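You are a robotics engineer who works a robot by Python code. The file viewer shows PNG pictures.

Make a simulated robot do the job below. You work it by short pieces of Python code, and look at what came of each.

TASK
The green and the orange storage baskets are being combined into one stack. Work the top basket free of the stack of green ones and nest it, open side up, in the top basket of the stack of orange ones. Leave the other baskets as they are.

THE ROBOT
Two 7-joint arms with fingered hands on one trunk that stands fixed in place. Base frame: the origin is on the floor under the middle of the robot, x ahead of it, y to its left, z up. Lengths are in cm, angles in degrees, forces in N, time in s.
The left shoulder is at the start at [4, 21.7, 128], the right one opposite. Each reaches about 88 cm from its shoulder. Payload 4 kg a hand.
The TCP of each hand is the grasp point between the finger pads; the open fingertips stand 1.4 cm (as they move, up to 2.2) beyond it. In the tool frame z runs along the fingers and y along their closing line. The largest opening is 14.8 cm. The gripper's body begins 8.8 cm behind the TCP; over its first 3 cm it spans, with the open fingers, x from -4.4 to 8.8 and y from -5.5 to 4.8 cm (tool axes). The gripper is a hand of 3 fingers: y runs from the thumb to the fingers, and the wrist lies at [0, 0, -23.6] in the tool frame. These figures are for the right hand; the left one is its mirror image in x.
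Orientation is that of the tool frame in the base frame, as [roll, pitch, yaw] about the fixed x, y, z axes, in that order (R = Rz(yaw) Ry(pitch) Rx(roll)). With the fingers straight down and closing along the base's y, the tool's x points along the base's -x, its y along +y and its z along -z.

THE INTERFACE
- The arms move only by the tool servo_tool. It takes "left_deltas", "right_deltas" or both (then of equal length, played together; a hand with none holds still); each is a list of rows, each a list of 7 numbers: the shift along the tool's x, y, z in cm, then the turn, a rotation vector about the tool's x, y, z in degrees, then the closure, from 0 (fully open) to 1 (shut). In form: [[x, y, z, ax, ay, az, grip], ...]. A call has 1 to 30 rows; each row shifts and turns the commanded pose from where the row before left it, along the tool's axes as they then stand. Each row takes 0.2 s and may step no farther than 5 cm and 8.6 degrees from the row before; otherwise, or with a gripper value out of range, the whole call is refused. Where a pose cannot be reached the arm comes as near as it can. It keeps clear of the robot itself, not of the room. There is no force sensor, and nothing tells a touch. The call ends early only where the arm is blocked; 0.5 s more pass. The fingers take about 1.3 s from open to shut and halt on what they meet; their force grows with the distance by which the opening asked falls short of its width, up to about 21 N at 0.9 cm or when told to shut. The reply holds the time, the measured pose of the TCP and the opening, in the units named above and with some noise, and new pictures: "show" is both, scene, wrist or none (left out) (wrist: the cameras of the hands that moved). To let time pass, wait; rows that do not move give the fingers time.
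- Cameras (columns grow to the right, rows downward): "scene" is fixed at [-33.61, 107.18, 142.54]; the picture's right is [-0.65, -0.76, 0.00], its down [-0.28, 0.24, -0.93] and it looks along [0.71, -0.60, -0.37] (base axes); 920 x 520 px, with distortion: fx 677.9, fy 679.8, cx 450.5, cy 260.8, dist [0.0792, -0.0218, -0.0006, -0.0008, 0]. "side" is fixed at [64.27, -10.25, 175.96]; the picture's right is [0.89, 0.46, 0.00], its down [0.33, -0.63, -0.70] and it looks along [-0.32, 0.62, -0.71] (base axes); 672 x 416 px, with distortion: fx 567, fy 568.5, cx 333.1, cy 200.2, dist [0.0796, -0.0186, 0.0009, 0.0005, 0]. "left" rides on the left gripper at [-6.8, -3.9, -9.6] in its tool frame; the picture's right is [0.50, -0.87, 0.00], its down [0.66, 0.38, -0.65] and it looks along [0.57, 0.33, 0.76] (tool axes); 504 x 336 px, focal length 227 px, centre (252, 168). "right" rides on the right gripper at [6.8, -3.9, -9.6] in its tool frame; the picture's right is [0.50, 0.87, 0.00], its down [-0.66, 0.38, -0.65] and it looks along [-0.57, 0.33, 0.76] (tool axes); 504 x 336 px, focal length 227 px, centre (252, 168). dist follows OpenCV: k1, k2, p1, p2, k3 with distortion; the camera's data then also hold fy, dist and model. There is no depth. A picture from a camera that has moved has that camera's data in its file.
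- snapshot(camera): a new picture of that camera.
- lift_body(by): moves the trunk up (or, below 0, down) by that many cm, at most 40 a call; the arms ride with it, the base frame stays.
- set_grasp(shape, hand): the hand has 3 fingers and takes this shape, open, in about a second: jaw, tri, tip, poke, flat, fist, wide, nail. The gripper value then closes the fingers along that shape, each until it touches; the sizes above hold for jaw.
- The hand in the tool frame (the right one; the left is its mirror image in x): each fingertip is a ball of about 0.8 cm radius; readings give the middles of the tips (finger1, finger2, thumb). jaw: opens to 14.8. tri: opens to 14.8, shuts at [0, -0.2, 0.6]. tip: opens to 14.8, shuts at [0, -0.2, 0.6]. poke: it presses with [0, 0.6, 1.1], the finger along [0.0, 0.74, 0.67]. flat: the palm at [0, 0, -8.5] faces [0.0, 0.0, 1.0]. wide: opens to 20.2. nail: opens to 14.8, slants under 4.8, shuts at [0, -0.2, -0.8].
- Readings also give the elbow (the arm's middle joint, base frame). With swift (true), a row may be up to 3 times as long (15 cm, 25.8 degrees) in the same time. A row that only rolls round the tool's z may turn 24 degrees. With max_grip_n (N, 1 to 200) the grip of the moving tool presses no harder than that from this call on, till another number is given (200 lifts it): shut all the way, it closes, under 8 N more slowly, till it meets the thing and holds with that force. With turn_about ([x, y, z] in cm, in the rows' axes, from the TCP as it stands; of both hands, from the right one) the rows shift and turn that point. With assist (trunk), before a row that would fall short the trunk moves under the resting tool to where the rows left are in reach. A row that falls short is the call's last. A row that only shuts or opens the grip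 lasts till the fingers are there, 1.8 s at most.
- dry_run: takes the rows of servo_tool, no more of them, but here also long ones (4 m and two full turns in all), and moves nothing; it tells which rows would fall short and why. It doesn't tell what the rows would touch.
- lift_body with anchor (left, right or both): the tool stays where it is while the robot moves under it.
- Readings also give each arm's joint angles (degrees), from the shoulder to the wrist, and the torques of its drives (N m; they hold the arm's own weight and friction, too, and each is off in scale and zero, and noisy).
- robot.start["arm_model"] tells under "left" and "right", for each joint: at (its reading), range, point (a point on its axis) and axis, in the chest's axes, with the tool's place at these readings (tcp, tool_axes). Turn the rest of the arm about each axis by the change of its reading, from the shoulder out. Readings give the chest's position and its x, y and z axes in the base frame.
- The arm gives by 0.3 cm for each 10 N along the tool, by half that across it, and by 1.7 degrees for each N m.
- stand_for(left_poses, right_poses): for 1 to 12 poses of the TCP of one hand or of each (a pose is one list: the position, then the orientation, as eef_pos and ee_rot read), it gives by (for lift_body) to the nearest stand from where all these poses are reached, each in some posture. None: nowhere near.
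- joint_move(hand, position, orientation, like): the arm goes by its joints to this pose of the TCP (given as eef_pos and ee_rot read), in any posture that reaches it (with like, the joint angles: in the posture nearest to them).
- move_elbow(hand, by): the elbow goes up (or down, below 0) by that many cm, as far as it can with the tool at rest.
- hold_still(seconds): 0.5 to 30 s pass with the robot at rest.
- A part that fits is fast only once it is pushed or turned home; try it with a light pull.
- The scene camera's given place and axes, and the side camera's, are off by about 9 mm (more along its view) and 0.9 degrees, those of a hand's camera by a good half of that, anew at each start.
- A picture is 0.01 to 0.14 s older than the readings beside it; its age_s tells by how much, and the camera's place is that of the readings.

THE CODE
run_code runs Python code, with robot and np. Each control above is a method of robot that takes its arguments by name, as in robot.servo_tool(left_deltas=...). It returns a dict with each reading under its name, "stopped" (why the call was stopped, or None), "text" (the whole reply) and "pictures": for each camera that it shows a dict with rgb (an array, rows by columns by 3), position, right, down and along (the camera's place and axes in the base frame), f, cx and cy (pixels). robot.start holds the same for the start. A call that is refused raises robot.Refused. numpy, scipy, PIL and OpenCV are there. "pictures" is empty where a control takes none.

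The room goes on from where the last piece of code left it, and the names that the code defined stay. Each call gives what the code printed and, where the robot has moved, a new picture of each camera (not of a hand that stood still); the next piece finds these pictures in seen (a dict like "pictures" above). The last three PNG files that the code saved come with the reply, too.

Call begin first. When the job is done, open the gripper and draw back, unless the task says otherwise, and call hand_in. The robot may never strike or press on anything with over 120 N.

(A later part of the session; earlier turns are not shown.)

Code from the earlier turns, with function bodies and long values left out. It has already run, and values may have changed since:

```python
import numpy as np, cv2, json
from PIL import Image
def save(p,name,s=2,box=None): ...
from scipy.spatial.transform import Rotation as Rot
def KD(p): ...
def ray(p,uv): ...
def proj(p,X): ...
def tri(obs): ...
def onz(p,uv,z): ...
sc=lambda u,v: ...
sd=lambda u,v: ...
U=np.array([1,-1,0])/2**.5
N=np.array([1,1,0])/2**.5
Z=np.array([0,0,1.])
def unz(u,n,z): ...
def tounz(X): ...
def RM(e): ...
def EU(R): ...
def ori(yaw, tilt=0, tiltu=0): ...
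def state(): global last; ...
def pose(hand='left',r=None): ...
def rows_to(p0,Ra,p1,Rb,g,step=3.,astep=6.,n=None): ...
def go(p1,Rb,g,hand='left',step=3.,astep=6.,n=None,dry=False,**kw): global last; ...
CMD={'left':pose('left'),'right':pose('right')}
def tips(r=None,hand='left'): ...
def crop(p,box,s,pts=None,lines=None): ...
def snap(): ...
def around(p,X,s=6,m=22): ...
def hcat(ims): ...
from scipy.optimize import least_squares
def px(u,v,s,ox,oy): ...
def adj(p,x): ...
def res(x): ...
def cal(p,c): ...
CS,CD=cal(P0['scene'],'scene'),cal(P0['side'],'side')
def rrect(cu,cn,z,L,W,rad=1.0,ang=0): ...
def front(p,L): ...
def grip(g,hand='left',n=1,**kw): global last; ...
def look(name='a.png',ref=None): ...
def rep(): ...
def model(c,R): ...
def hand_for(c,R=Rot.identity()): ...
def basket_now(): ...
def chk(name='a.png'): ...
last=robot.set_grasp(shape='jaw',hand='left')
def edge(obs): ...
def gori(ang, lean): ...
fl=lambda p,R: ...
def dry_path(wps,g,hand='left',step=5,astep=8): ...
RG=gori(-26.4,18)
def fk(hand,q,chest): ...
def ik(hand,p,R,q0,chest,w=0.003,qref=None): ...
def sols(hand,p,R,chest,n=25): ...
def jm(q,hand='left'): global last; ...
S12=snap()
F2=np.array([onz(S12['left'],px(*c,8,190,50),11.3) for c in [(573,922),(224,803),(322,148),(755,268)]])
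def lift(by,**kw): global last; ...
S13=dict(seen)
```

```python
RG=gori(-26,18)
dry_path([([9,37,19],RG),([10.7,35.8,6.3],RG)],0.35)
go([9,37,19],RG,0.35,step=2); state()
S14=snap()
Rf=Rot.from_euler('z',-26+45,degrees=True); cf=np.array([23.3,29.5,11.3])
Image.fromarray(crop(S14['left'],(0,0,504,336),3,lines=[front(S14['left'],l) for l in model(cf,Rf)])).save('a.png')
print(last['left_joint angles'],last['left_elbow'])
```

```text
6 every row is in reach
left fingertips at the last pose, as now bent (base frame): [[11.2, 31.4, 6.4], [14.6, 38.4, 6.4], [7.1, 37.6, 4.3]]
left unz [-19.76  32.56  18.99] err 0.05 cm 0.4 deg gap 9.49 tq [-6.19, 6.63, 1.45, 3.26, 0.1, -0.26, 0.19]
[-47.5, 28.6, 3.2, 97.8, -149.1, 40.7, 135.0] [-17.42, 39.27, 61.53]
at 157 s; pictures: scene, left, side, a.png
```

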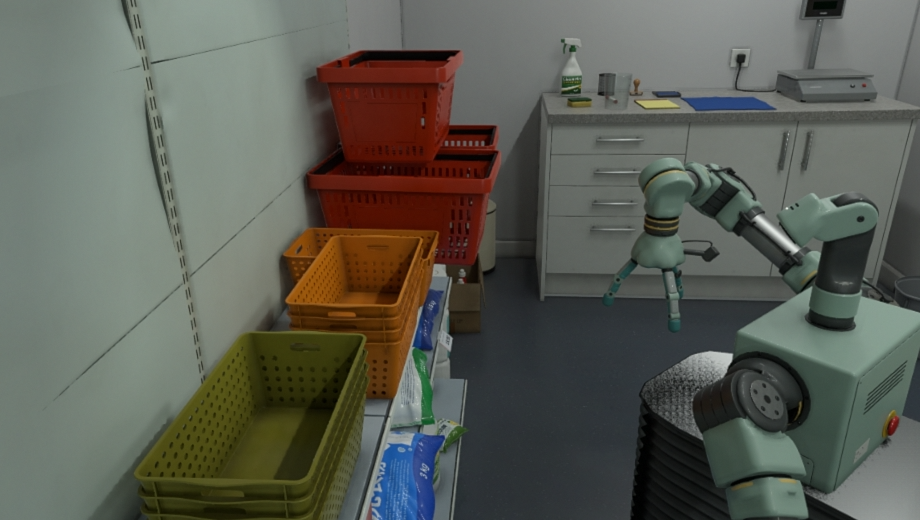

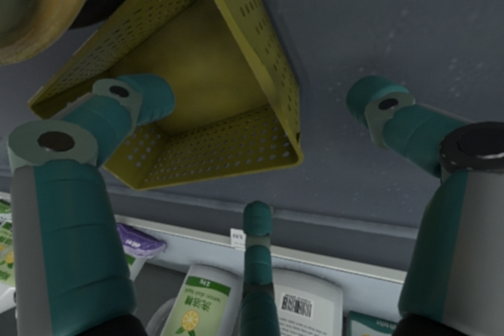

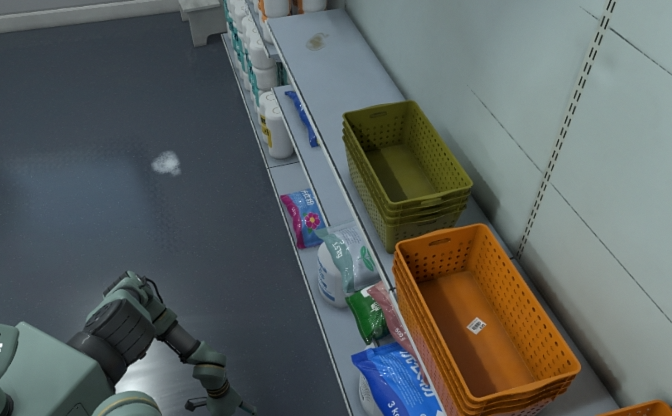

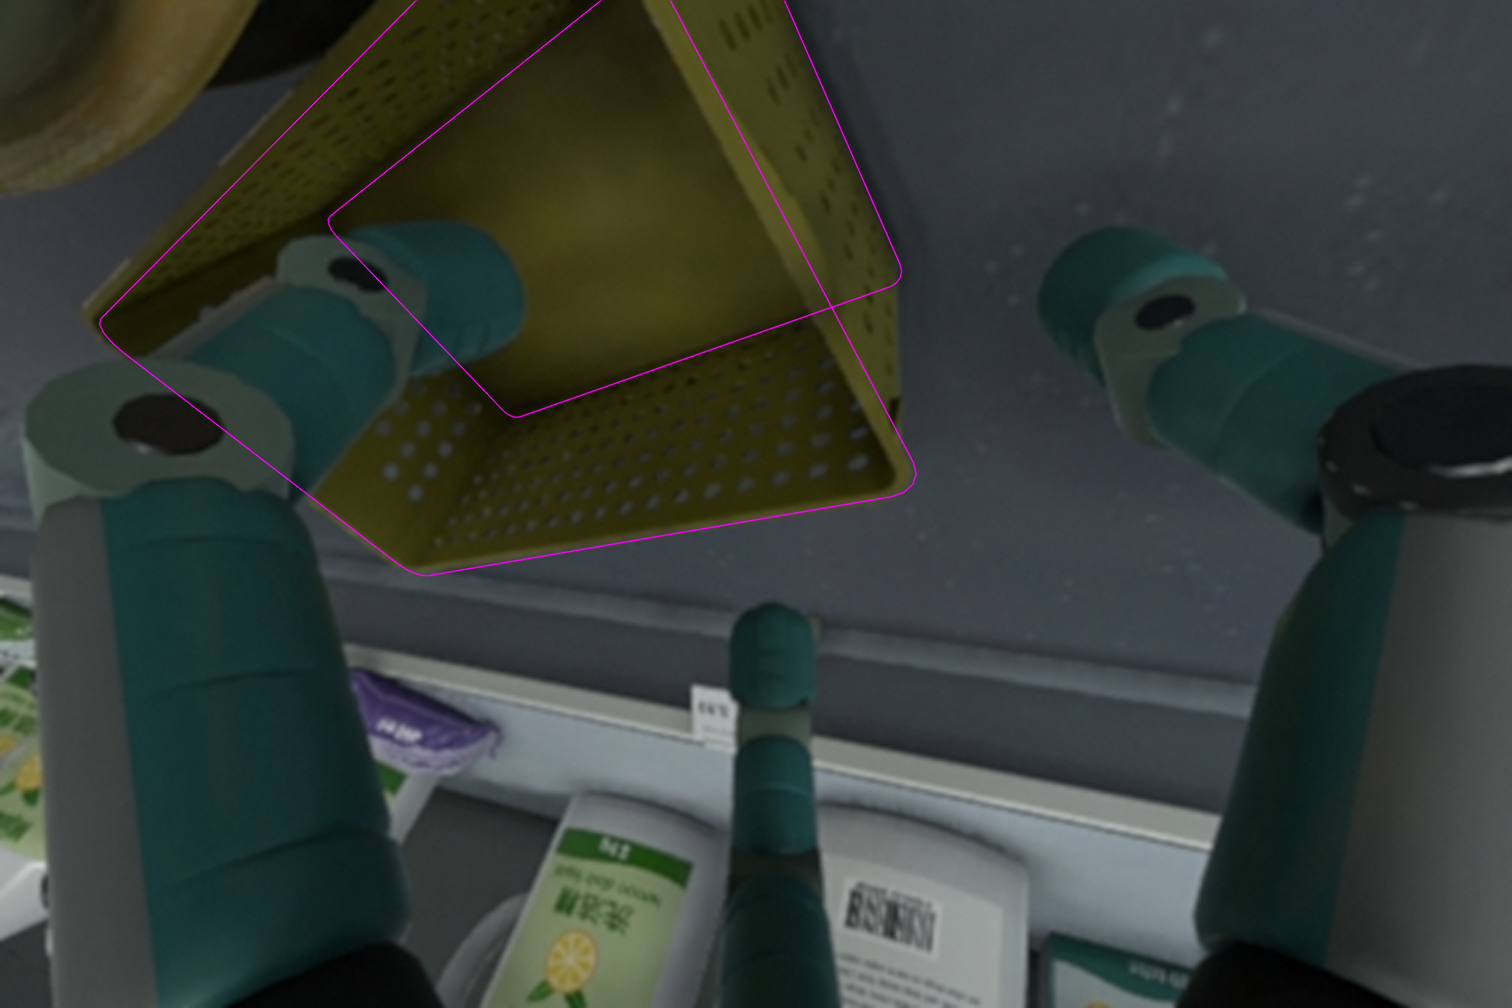

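```python
RG=gori(-26.7,18)
pin=np.array([10.75,35.6,5.3]); pg=pin-RG.apply([0,-0.3,0.6]); print(pg)
go(pg+[-0.3,0.15,9],RG,0.35,step=1.5)
go(pg,RG,0.35,step=1.0); state()
S15=snap()
Rf=Rot.from_euler('z',-26.7+45,degrees=True); cf=np.array([23.3,29.3,11.3])
Image.fromarray(crop(S15['left'],(0,0,504,336),3,lines=[front(S15['left'],l) for l in model(cf,Rf)])).save('a.png')
print(last['left_joint angles'],last['left_elbow'],last['left_fingertips'],last['left_eef_pos'])
```

```text
[10.84 35.56  5.96]
left unz [-17.85  32.77  15.03] err 0.11 cm 0.5 deg gap 9.49 tq [-5.67, 5.9, 1.31, 3.89, -0.07, -0.22, 0.27]
left unz [-17.38  32.91   5.82] err 0.20 cm 0.6 deg gap 9.49 tq [-3.09, 6.94, 0.19, 2.0, 0.13, -0.21, 0.18]
[-25.5, 25.1, -13.7, 58.8, -121.5, 19.9, 115.3] [-7.77, 36.47, 53.8] [[-4.8, 2.79, 0.53], [4.9, 2.82, 0.59], [0.01, -5.63, 0.62]] [10.98, 35.58, 5.81]
at 162 s; pictures: scene, left, side, a.png
```

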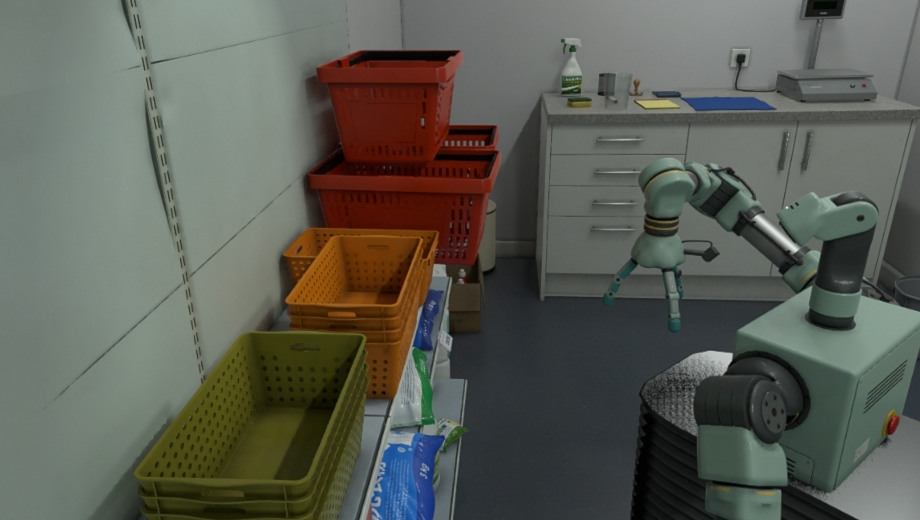

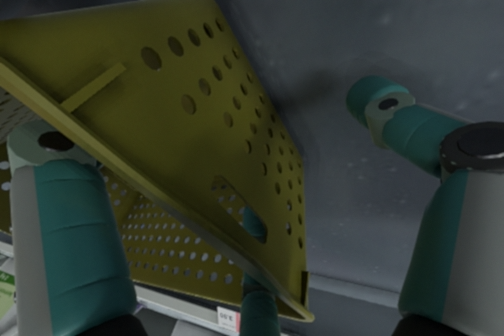

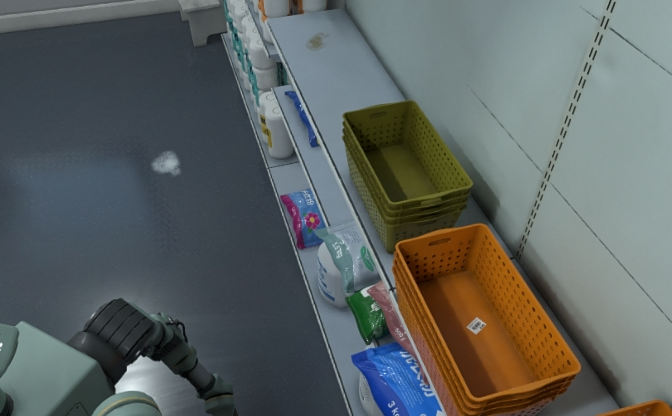

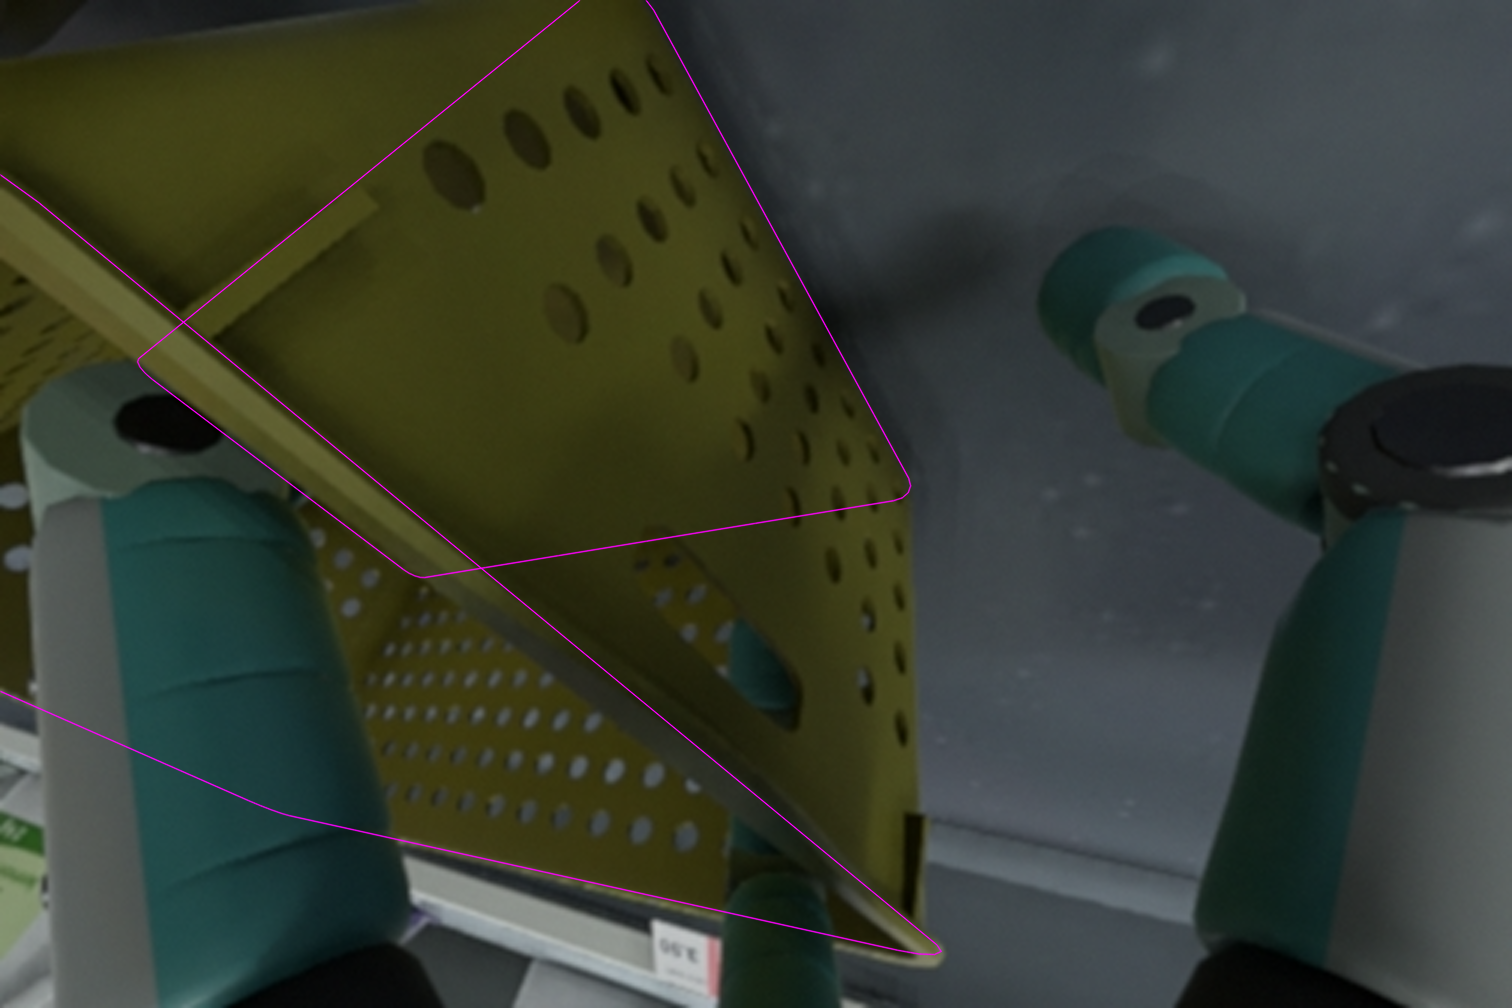

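```python
for g in [0.6,0.8,0.9]:
    grip(g)
grip(1.0,n=4)
state(); print(last['left_fingertips'],last['left_finger_gap'],last['left_eef_pos'],last['left_joint torques']); rep()
S16=snap()
Image.fromarray(crop(S16['left'],(0,0,504,336),3,lines=[front(S16['left'],l) for l in model(cf,Rf)])).save('a.png')
```

```text
g 0.6 gap 5.8 r [3.64 3.68 3.78] z [0.62 0.57 0.55] tcp [-17.39  32.92   5.81] None
g 0.8 gap 2.91 r [2.3  2.34 2.2 ] z [0.65 0.62 0.55] tcp [-17.39  32.92   5.81] None
g 0.9 gap 1.37 r [1.47 1.49 1.33] z [0.6  0.64 0.6 ] tcp [-17.39  32.91   5.8 ] None
g 1.0 gap 0.0 r [0.63 0.65 0.78] z [0.65 0.49 0.61] tcp [-17.39  32.85   5.77] None
[[-0.51, 0.37, 0.65], [0.53, 0.37, 0.49], [0.01, -0.78, 0.61]] 0.0 [10.93, 35.51, 5.77] [-3.98, 6.99, 0.52, 2.62, 0.05, -0.34, 0.22]
r [0.63 0.65 0.78] z [0.65 0.49 0.61] rot err [0.  0.  0.3]
at 168 s; pictures: scene, left, side, a.png
```

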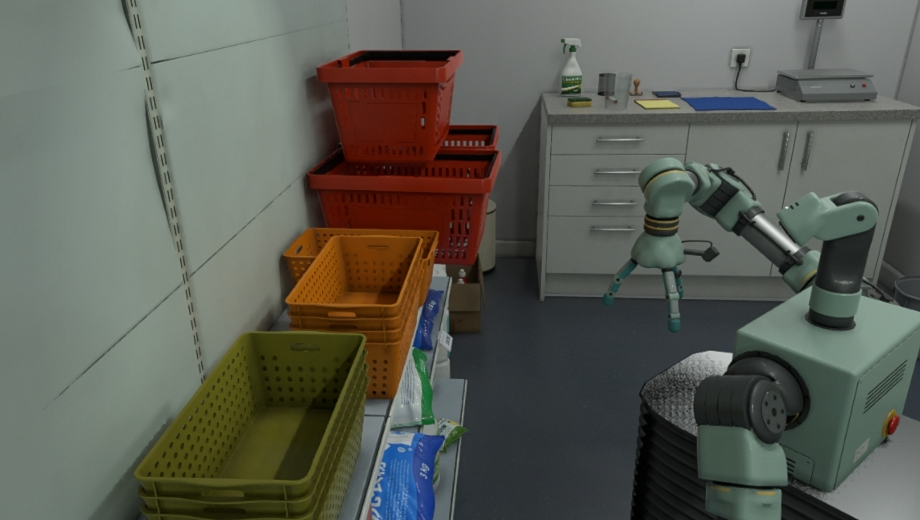

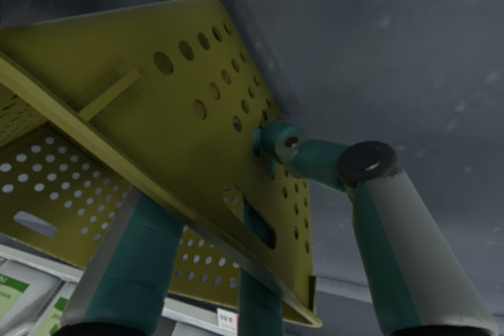

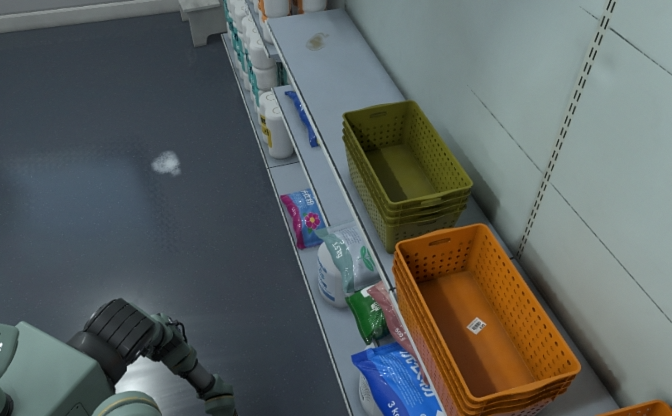

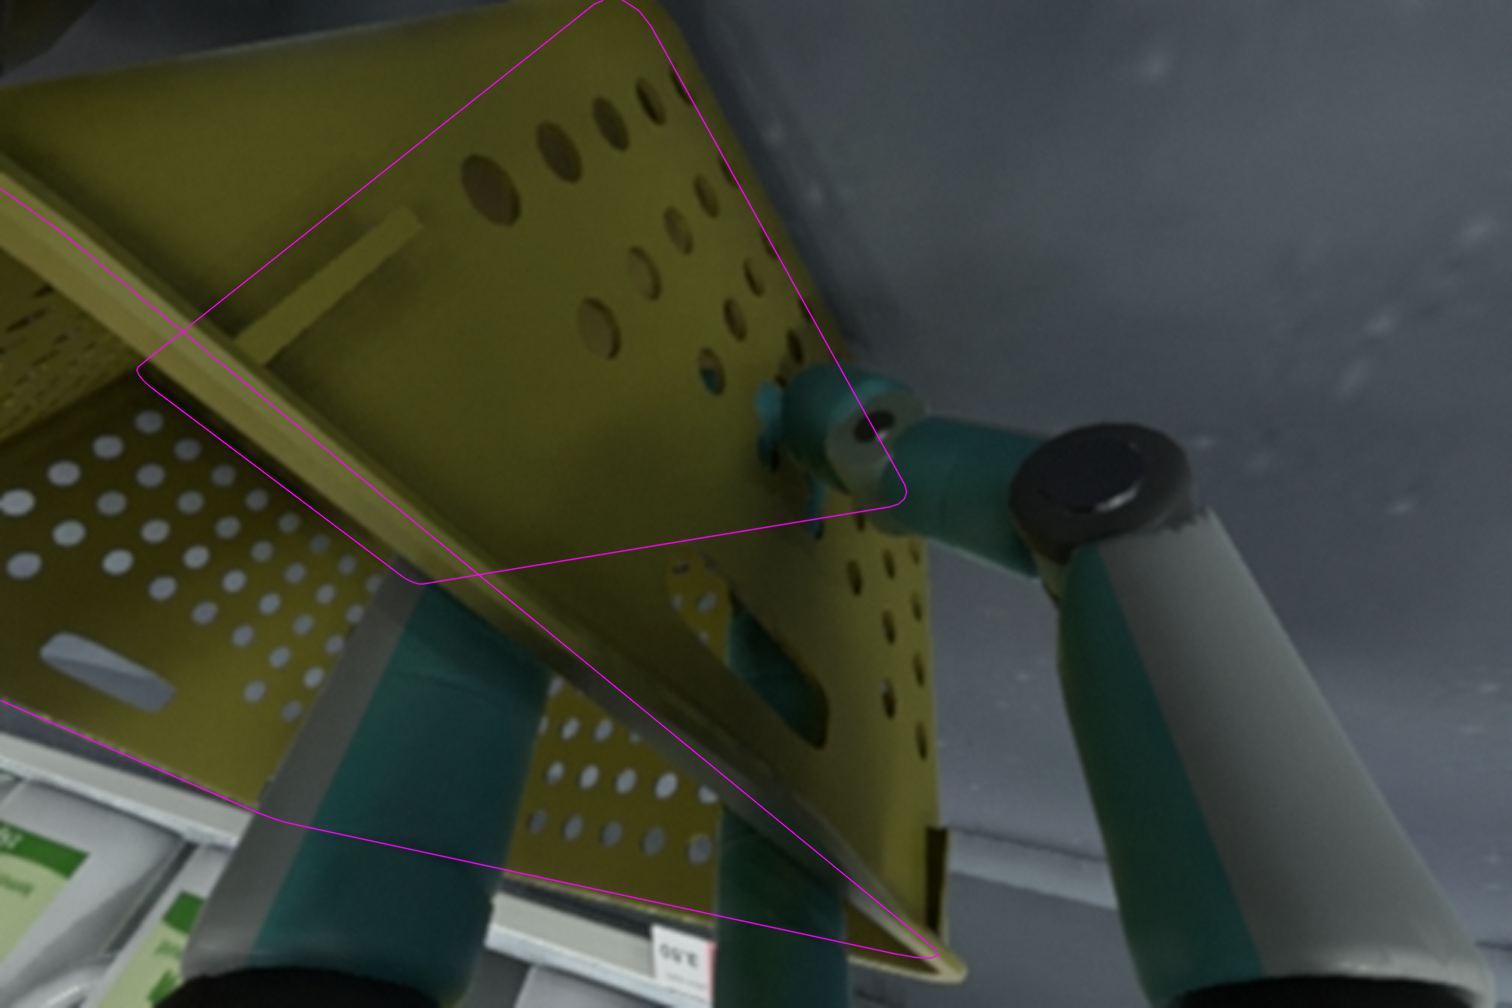

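```python
def flow(Sa,Sb):
    a=cv2.cvtColor(np.asarray(Sa['rgb']),cv2.COLOR_RGB2GRAY);b=cv2.cvtColor(np.asarray(Sb['rgb']),cv2.COLOR_RGB2GRAY)
    pts=np.float32([[163,63],[186,50],[199,109],[237,123],[135,72],[84,115],[258,226],[316,322],[35,223],[284,192],[22,157]]).reshape(-1,1,2)
    q,st,er=cv2.calcOpticalFlowPyrLK(a,b,pts,None,winSize=(17,17),maxLevel=2)
    return (q-pts).reshape(-1,2)
go(pg+[0.6,1.2,3],RG,1.0,step=0.4); rep(); S17=snap(); print(flow(S16['left'],S17['left']).T)
last=robot.hold_still(seconds=8); rep(); S18=snap(); print(flow(S17['left'],S18['left']).T, last['left_fingertips'])
save(np.vstack([S17['left']['rgb'],S18['left']['rgb']]),'a.png',2)
```

```text
left unz [-17.94  34.23   9.01] err 0.16 cm 0.5 deg gap 0.0 tq [-4.24, 8.02, 1.5, 3.57, 0.06, -0.24, 0.28]
r [0.63 0.65 0.78] z [0.65 0.49 0.61] rot err [0.03 0.22 0.4 ]
[[  0.13   0.15  -0.08  -0.04  -1.01  -0.5   -0.49  16.19 -55.91   0.03
    0.58]
 [ -0.01  -0.51   0.21  -0.21   0.56   0.93   0.28  20.04 -24.77   0.05
   -1.18]]
r [0.63 0.65 0.78] z [0.65 0.49 0.61] rot err [0.03 0.22 0.4 ]
[[ 0.56  0.32  0.2   0.08 -0.54  0.34 -0.41  0.08 -6.39  0.17 -0.3 ]
 [ 0.43  0.11 -0.02 -0.22  0.28 -0.   -0.44  0.08 -2.64  0.1  -0.23]] [[-0.51, 0.37, 0.65], [0.53, 0.37, 0.49], [0.01, -0.78, 0.61]]
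at 178 s; pictures: scene, left, side, a.png
```

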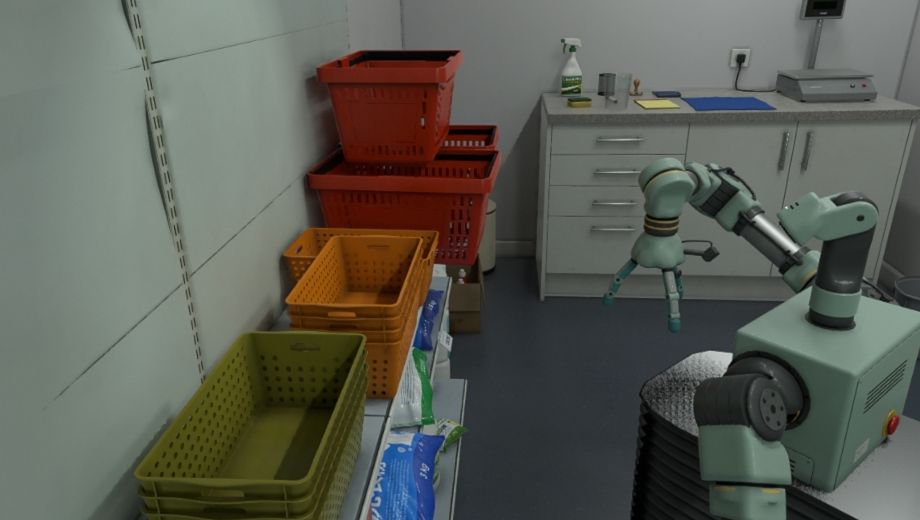

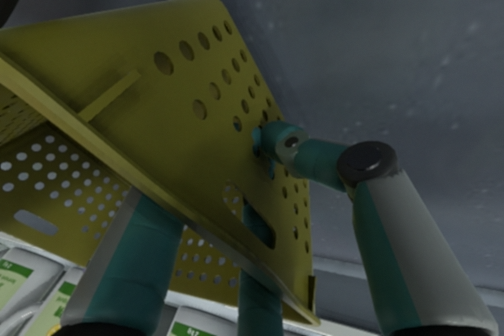

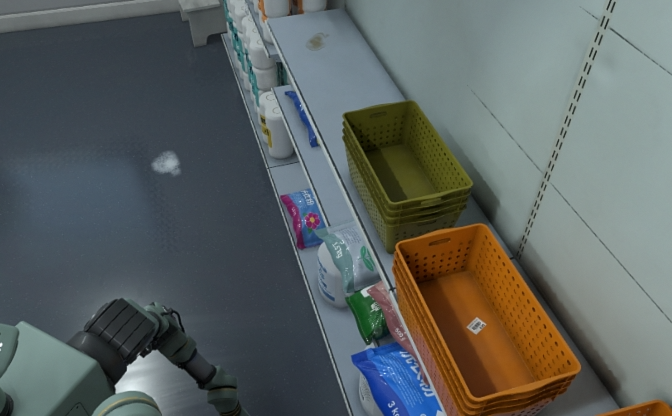

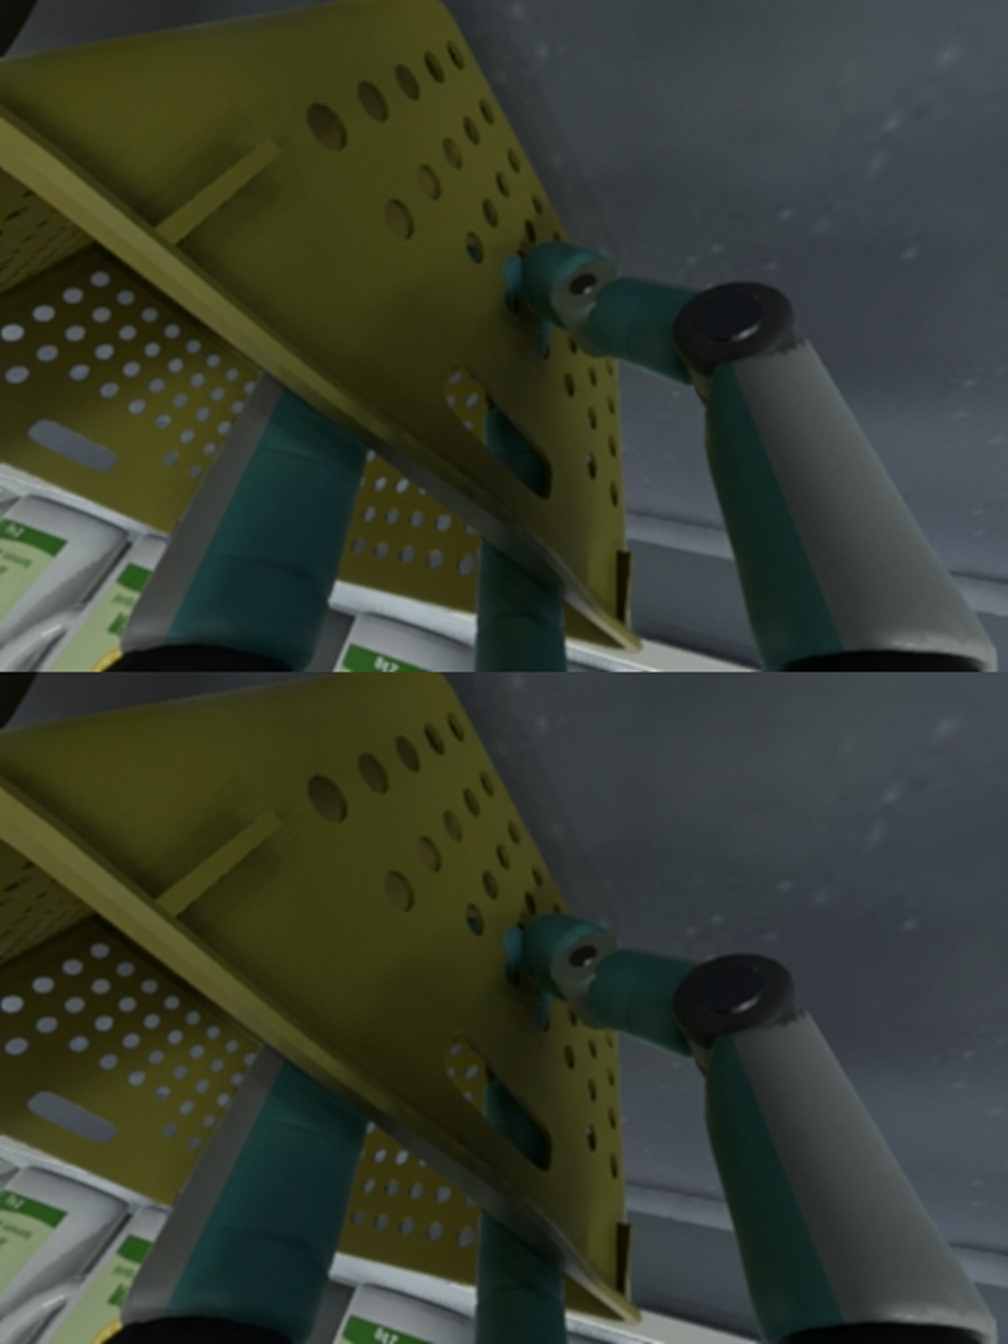

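```python
def held():
    s=robot.snapshot(camera='left')['pictures']['left']
    f=flow(S17['left'],s)[[0,1,2,3,4,5,6]]
    m=np.median(np.linalg.norm(f,axis=1)); t=np.array(last['left_fingertips'])
    print('  slip px %.1f'%m,'thumb',t[2],'q',last['left_joint angles'])
    return m<4 and t[2,1]<-0.6
RC=gori(-45,18)
go(unz(-20,42,10),gori(-33,18),1.0,step=0.8,astep=1.5)
if held(): go(unz(-23,46,12),RC,1.0,step=0.8,astep=1.5)
if held(): dry_path([(unz(-24,46,30),RC)],1.0)
```

```text
left unz [-20.08  41.92  10.02] err 0.12 cm 0.2 deg gap 0.0 tq [-1.24, 10.65, 1.52, 2.12, 0.28, -0.16, 0.22]
  slip px 0.6 thumb [ 0.01 -0.78  0.61] q [-22.4, 36.0, -13.7, 60.0, -109.9, 30.6, 100.7]
left unz [-23.18  46.09  12.09] err 0.22 cm 0.6 deg gap 0.0 tq [-1.43, 12.93, 2.0, 1.75, 0.17, 0.07, 0.29]
  slip px 1.5 thumb [ 0.01 -0.78  0.61] q [-18.8, 41.3, -13.8, 53.1, -97.8, 40.1, 74.8]
4 every row is in reach
left fingertips at the last pose, as now bent (base frame): [[15.5, 48.8, 29.6], [16.2, 49.6, 29.7], [15.0, 50.0, 29.2]]
at 183 s; pictures: scene, left, side
```

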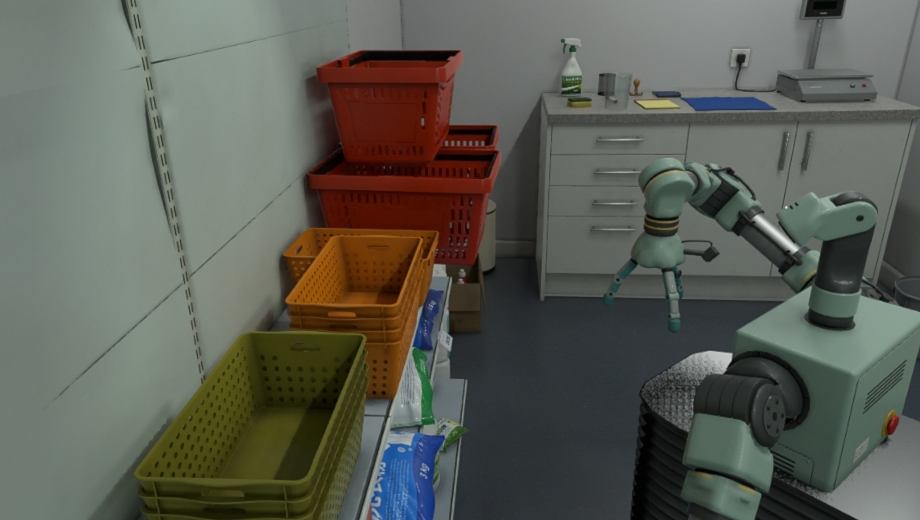

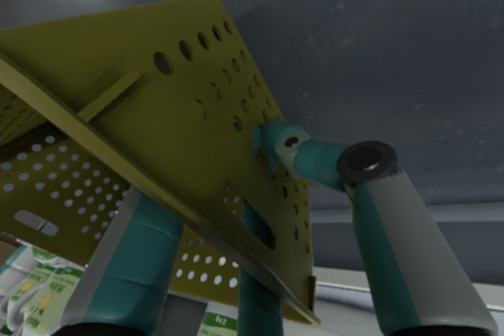

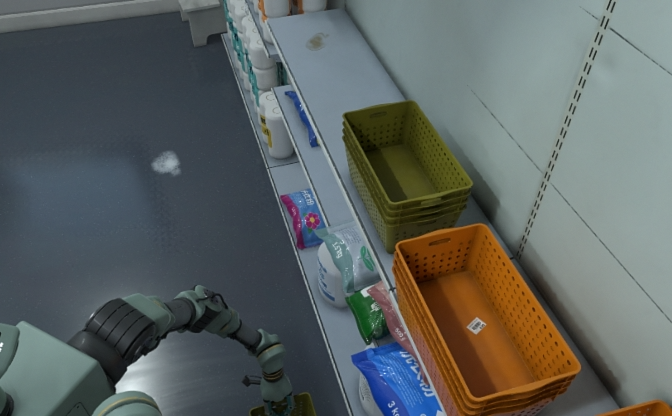

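```python
for by in [8,16,18]:
    lift(by)
    if not held(): break
print(last['text'])
```

```text
None [16.25, 48.97, 19.99] [31.28, 3.45, 94.23] [-10.0, 40.6] 0.0
  slip px 2.4 thumb [ 0.01 -0.78  0.61] q [-19.2, 42.3, -15.4, 54.4, -96.6, 38.8, 76.3]
None [16.22, 48.9, 36.12] [31.1, 3.59, 110.24] [-26.0, 24.6] 0.0
  slip px 1.2 thumb [ 0.01 -0.78  0.61] q [-18.9, 42.0, -15.4, 53.8, -96.6, 39.0, 75.8]
None [16.33, 48.99, 53.98] [31.24, 3.48, 128.08] [-44.0, 6.6] 0.0
  slip px 0.6 thumb [ 0.01 -0.78  0.61] q [-19.0, 42.0, -15.3, 53.9, -96.6, 39.0, 75.8]
time: 190.4
left_eef_pos: [16.33, 48.99, 53.98]
left_ee_rot: [161.6, 0.1, 45.5]
left_finger_gap: 0.0
left_shape: jaw
left_fingertips: [[-0.51, 0.37, 0.65], [0.53, 0.37, 0.49], [0.01, -0.78, 0.61]]
left_joint angles: [-19.0, 42.0, -15.3, 53.9, -96.6, 39.0, 75.8]
left_joint torques: [-1.04, 12.84, 2.04, 2.05, 0.15, -0.11, 0.23]
left_elbow: [-2.23, 45.53, 99.81]
right_eef_pos: [31.24, 3.48, 128.08]
right_ee_rot: [-179.9, -0.1, -179.9]
right_finger_gap: 14.8
right_shape: jaw
right_fingertips: [[7.14, 4.1, 0.6], [-7.06, 4.12, 0.61], [-0.03, -8.17, 0.64]]
right_joint angles: [116.8, 6.8, -70.4, 105.3, -103.8, 128.8, 150.7]
right_joint torques: [20.81, 0.52, 4.88, -0.58, 0.14, 0.17, -0.12]
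right_elbow: [36.38, -23.14, 144.14]
trunk travel left (down, up): [-44.0, 6.6]
chest position: [0.3, 0.37, 126.77]
chest axes: [[1.0, 0.0, -0.0027], [0.0, 1.0, -0.0022], [0.0027, 0.0022, 1.0]]
at 190 s; pictures: scene, right, left, side
```

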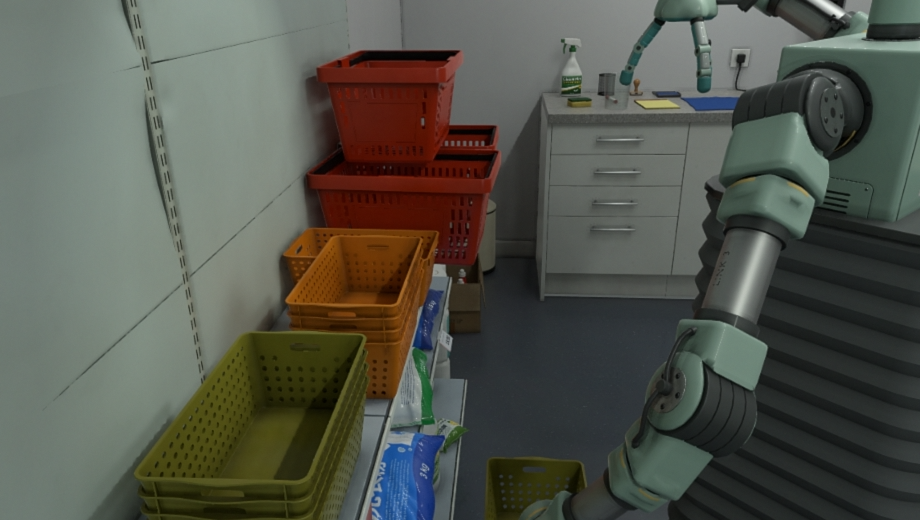

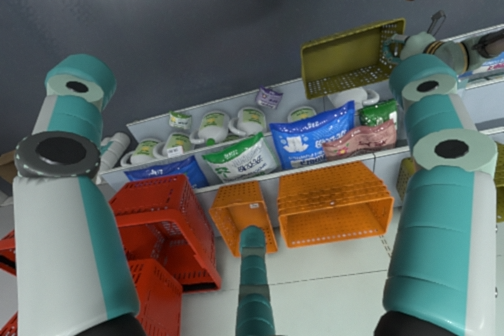

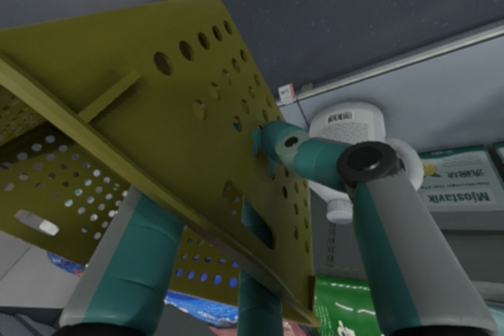

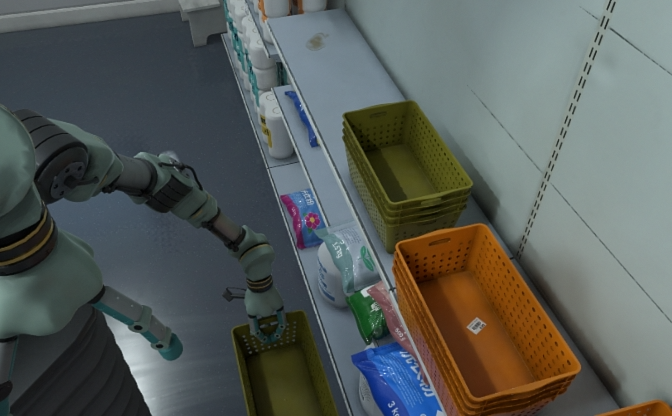

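```python
CMD['left']=(CMD['left'][0],CMD['left'][1])
dry_path([(unz(-23,47,72),RC),(unz(-20,52,90),RC),(unz(-17,53,109),RC),(unz(-6.3,77.8,109),RC),(unz(-6.3,77.8,99),RC)],1.0)
for w in [unz(-23,47,72),unz(-20,52,90)]:
    go(w,RC,1.0,step=1.2)
    print('  elbow',tounz(last['left_elbow']))
    if not held(): break
```

```text
20 every row is in reach
left fingertips at the last pose, as now bent (base frame): [[50.5, 58.2, 98.7], [51.3, 59.0, 98.8], [50.1, 59.4, 98.4]]
left unz [-22.92  46.81  72.2 ] err 0.29 cm 0.5 deg gap 0.0 tq [-1.26, 8.65, 3.04, 2.64, 0.08, -0.42, 0.25]
  elbow [-43.59  34.34 116.19]
  slip px 1.1 thumb [ 0.01 -0.78  0.61] q [-55.2, 65.8, 3.9, 100.2, -112.1, 34.1, 121.8]
left unz [-19.84  51.56  90.16] err 0.49 cm 0.6 deg gap 0.0 tq [-0.99, 7.02, 5.6, 2.46, 0.21, -0.2, 0.18]
  elbow [-45.45  30.82 117.57]
  slip px 12.0 thumb [ 0.01 -0.78  0.61] q [-64.3, 59.0, 50.6, 118.9, -120.9, 81.2, 112.4]
at 199 s; pictures: scene, left, side
```

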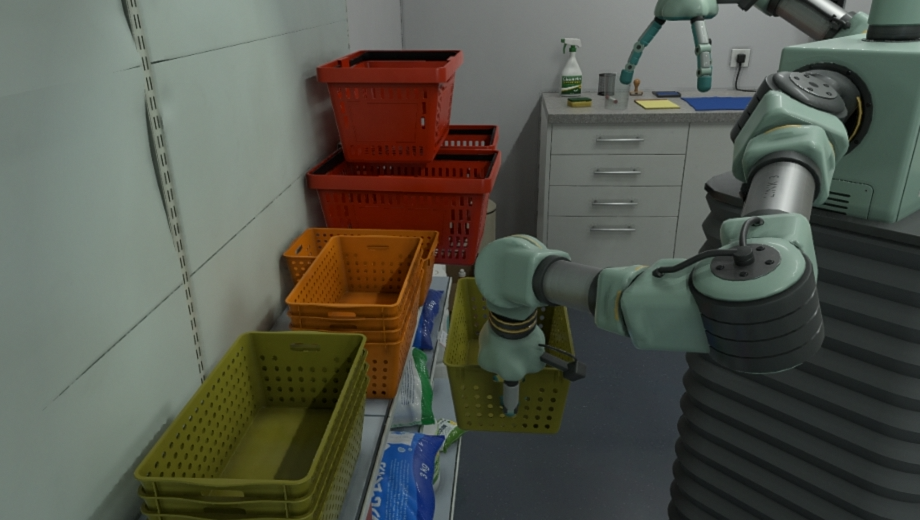

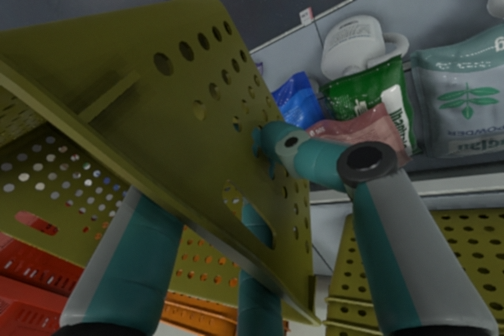

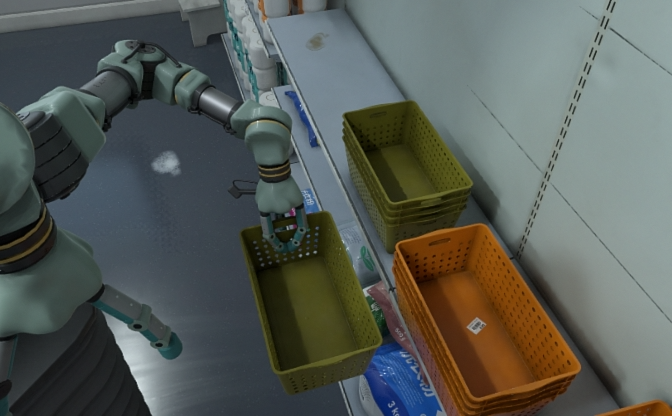

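```python
dry_path([(unz(-17,53,109),RC),(unz(-6.3,77.8,109),RC),(unz(-6.3,77.8,99),RC)],1.0)
go(unz(-17,53,109),RC,1.0,step=1.0); print(tounz(last['left_elbow'])); held()
state(); r20=last; S20=snap()
save(np.vstack([S17['left']['rgb'],S20['left']['rgb']]),'a.png',1.5)
Image.fromarray(crop(cal(S20['scene'],'scene'),(420,150,620,340),5)).save('b.png')
Image.fromarray(crop(cal(S20['side'],'side'),(220,150,440,400),4)).save('d.png')
```

```text
12 every row is in reach
left fingertips at the last pose, as now bent (base frame): [[50.6, 58.1, 98.8], [51.3, 58.9, 98.9], [50.1, 59.3, 98.4]]
left unz [-16.59  52.61 109.17] err 0.59 cm 0.6 deg gap 0.0 tq [0.87, 10.79, 5.31, 0.52, 0.28, -0.14, 0.25]
[-42.91  36.57 118.82]
  slip px 4.8 thumb [ 0.01 -0.78  0.61] q [-50.0, 66.8, 76.4, 124.7, -126.0, 128.3, 105.7]
at 204 s; pictures: scene, left, side, a.png, b.png, d.png
```

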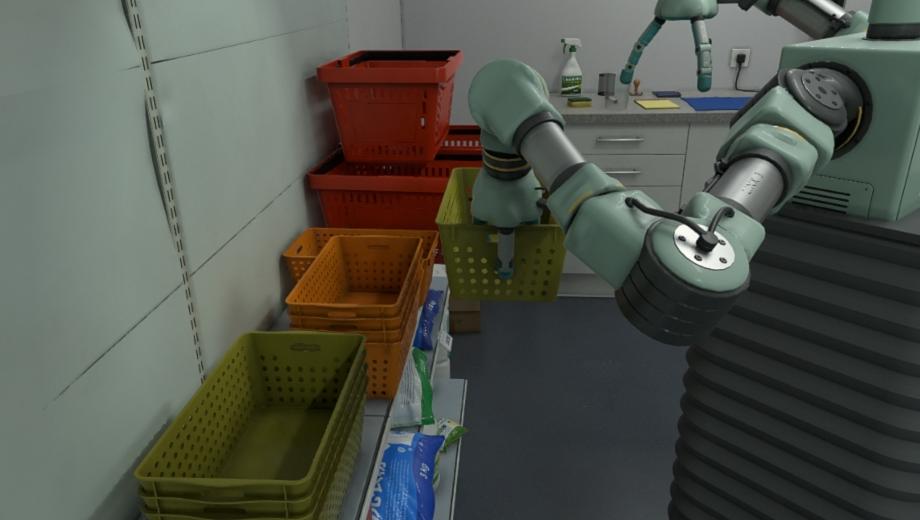

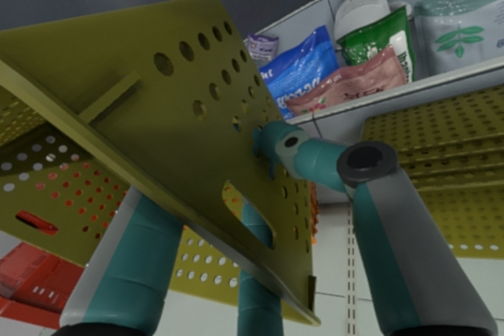

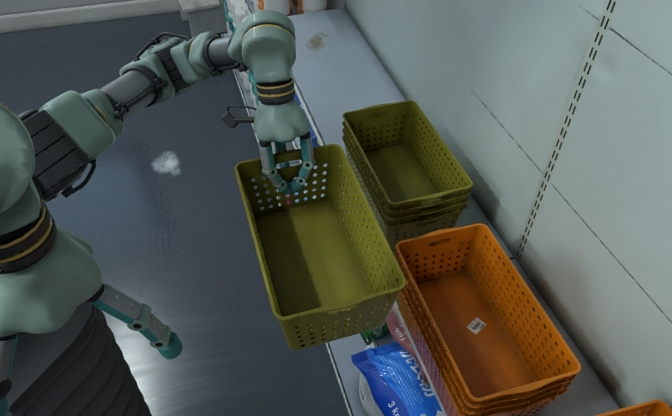

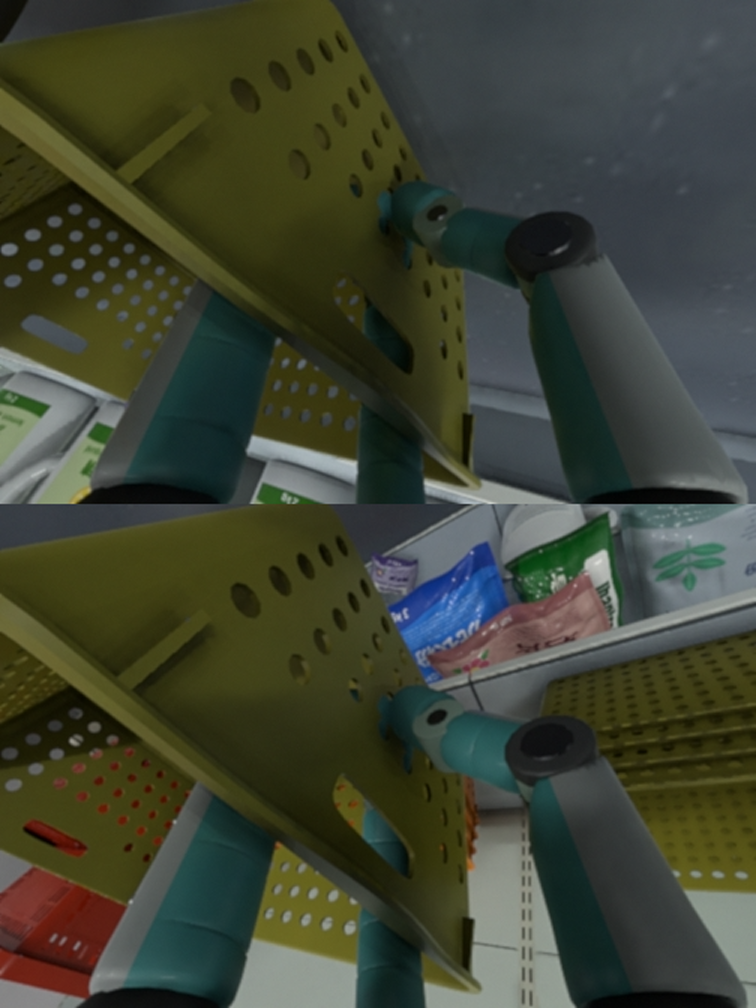

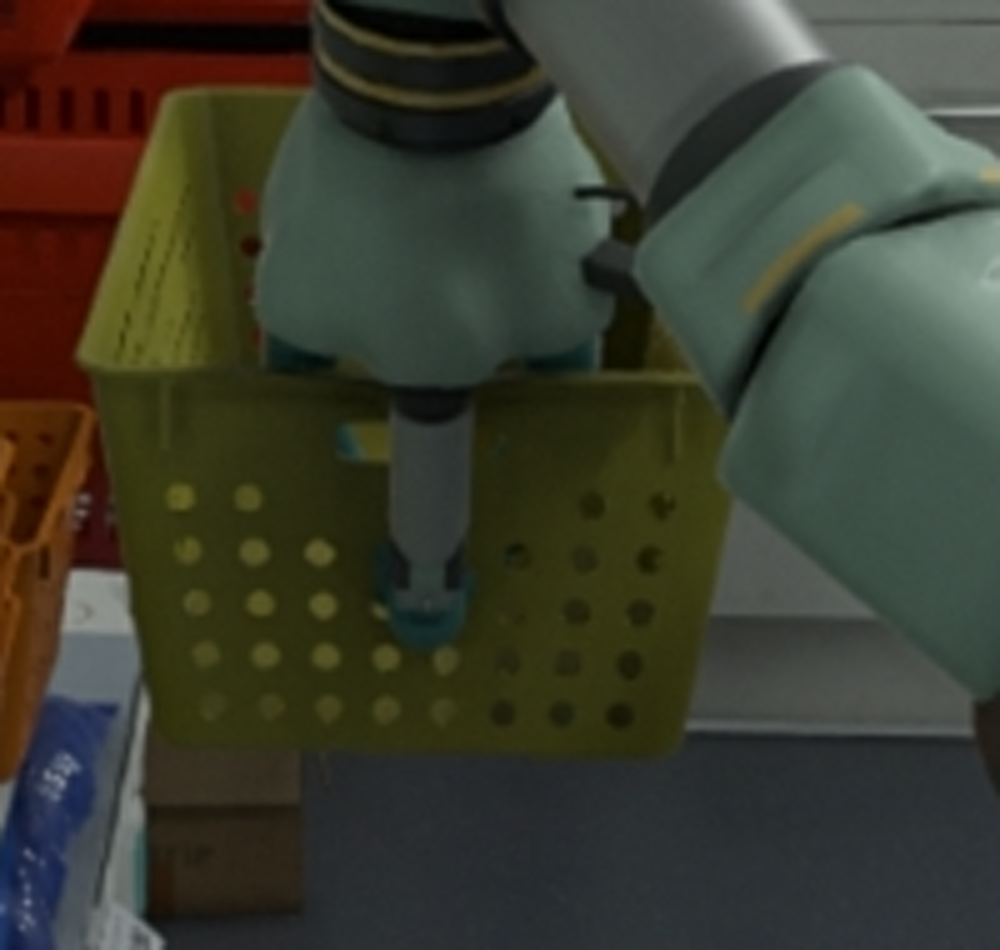

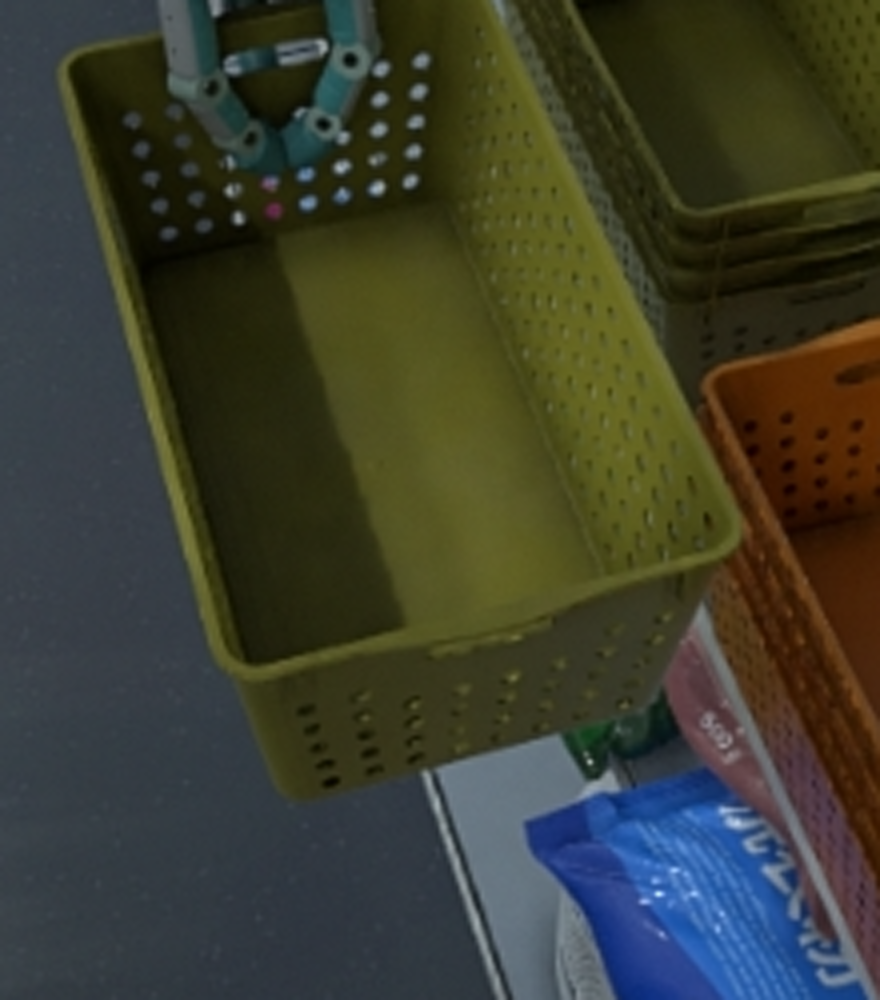

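```python
def fitpose(ob,c0,free=(0,1,2,3,4,5)):
    def unpack(y):
        x=np.zeros(6);x[list(free)]=y
        return c0+unz(*x[:3]),Rot.from_rotvec(np.radians(unz(*x[3:])))
    def f(y):
        c,R=unpack(y)
        return np.concatenate([proj(p,c+R.apply(unz(*m)))[0]-uv for p,m,uv in ob])
    s=least_squares(f,np.zeros(len(free)));c,R=unpack(s.x)
    print(tounz(c),np.degrees(R.as_rotvec())@np.array([U,N,Z]).T,'res',np.abs(s.fun).max());return c,R
a,b=15.15,8.75
ob=[(CS,(-a,b,0),px(76,365,5,420,150)),(CS,(a,b,0),px(168,89,5,420,150)),(CS,(-13.45,7.05,-11.3),px(160,747,5,420,150)),(CS,(-13.45,-7.05,-11.3),px(678,758,5,420,150)),
(CD,(-a,-b,0),px(57,57,4,220,150)),(CD,(a,-b,0),px(228,682,4,220,150)),(CD,(a,b,0),px(745,548,4,220,150)),(CD,(-a,b,0),(342,144.5))]
cb,Rb=fitpose(ob,unz(-2,53,114))
Image.fromarray(crop(cal(S20['scene'],'scene'),(270,150,620,410),4,lines=model(cb,Rb)+[rrect(7.85,77.85,97.95,30.5,17.7,1.3)])).save('b.png')
Image.fromarray(crop(cal(S20['side'],'side'),(220,130,600,416),4,lines=model(cb,Rb)+[rrect(7.85,77.85,97.95,30.5,17.7,1.3)])).save('d.png')
```

```text
[ -2.28  52.99 114.62] [-0.22  0.7  -0.54] res 2.408481734933048
at 204 s; pictures: b.png, d.png
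```

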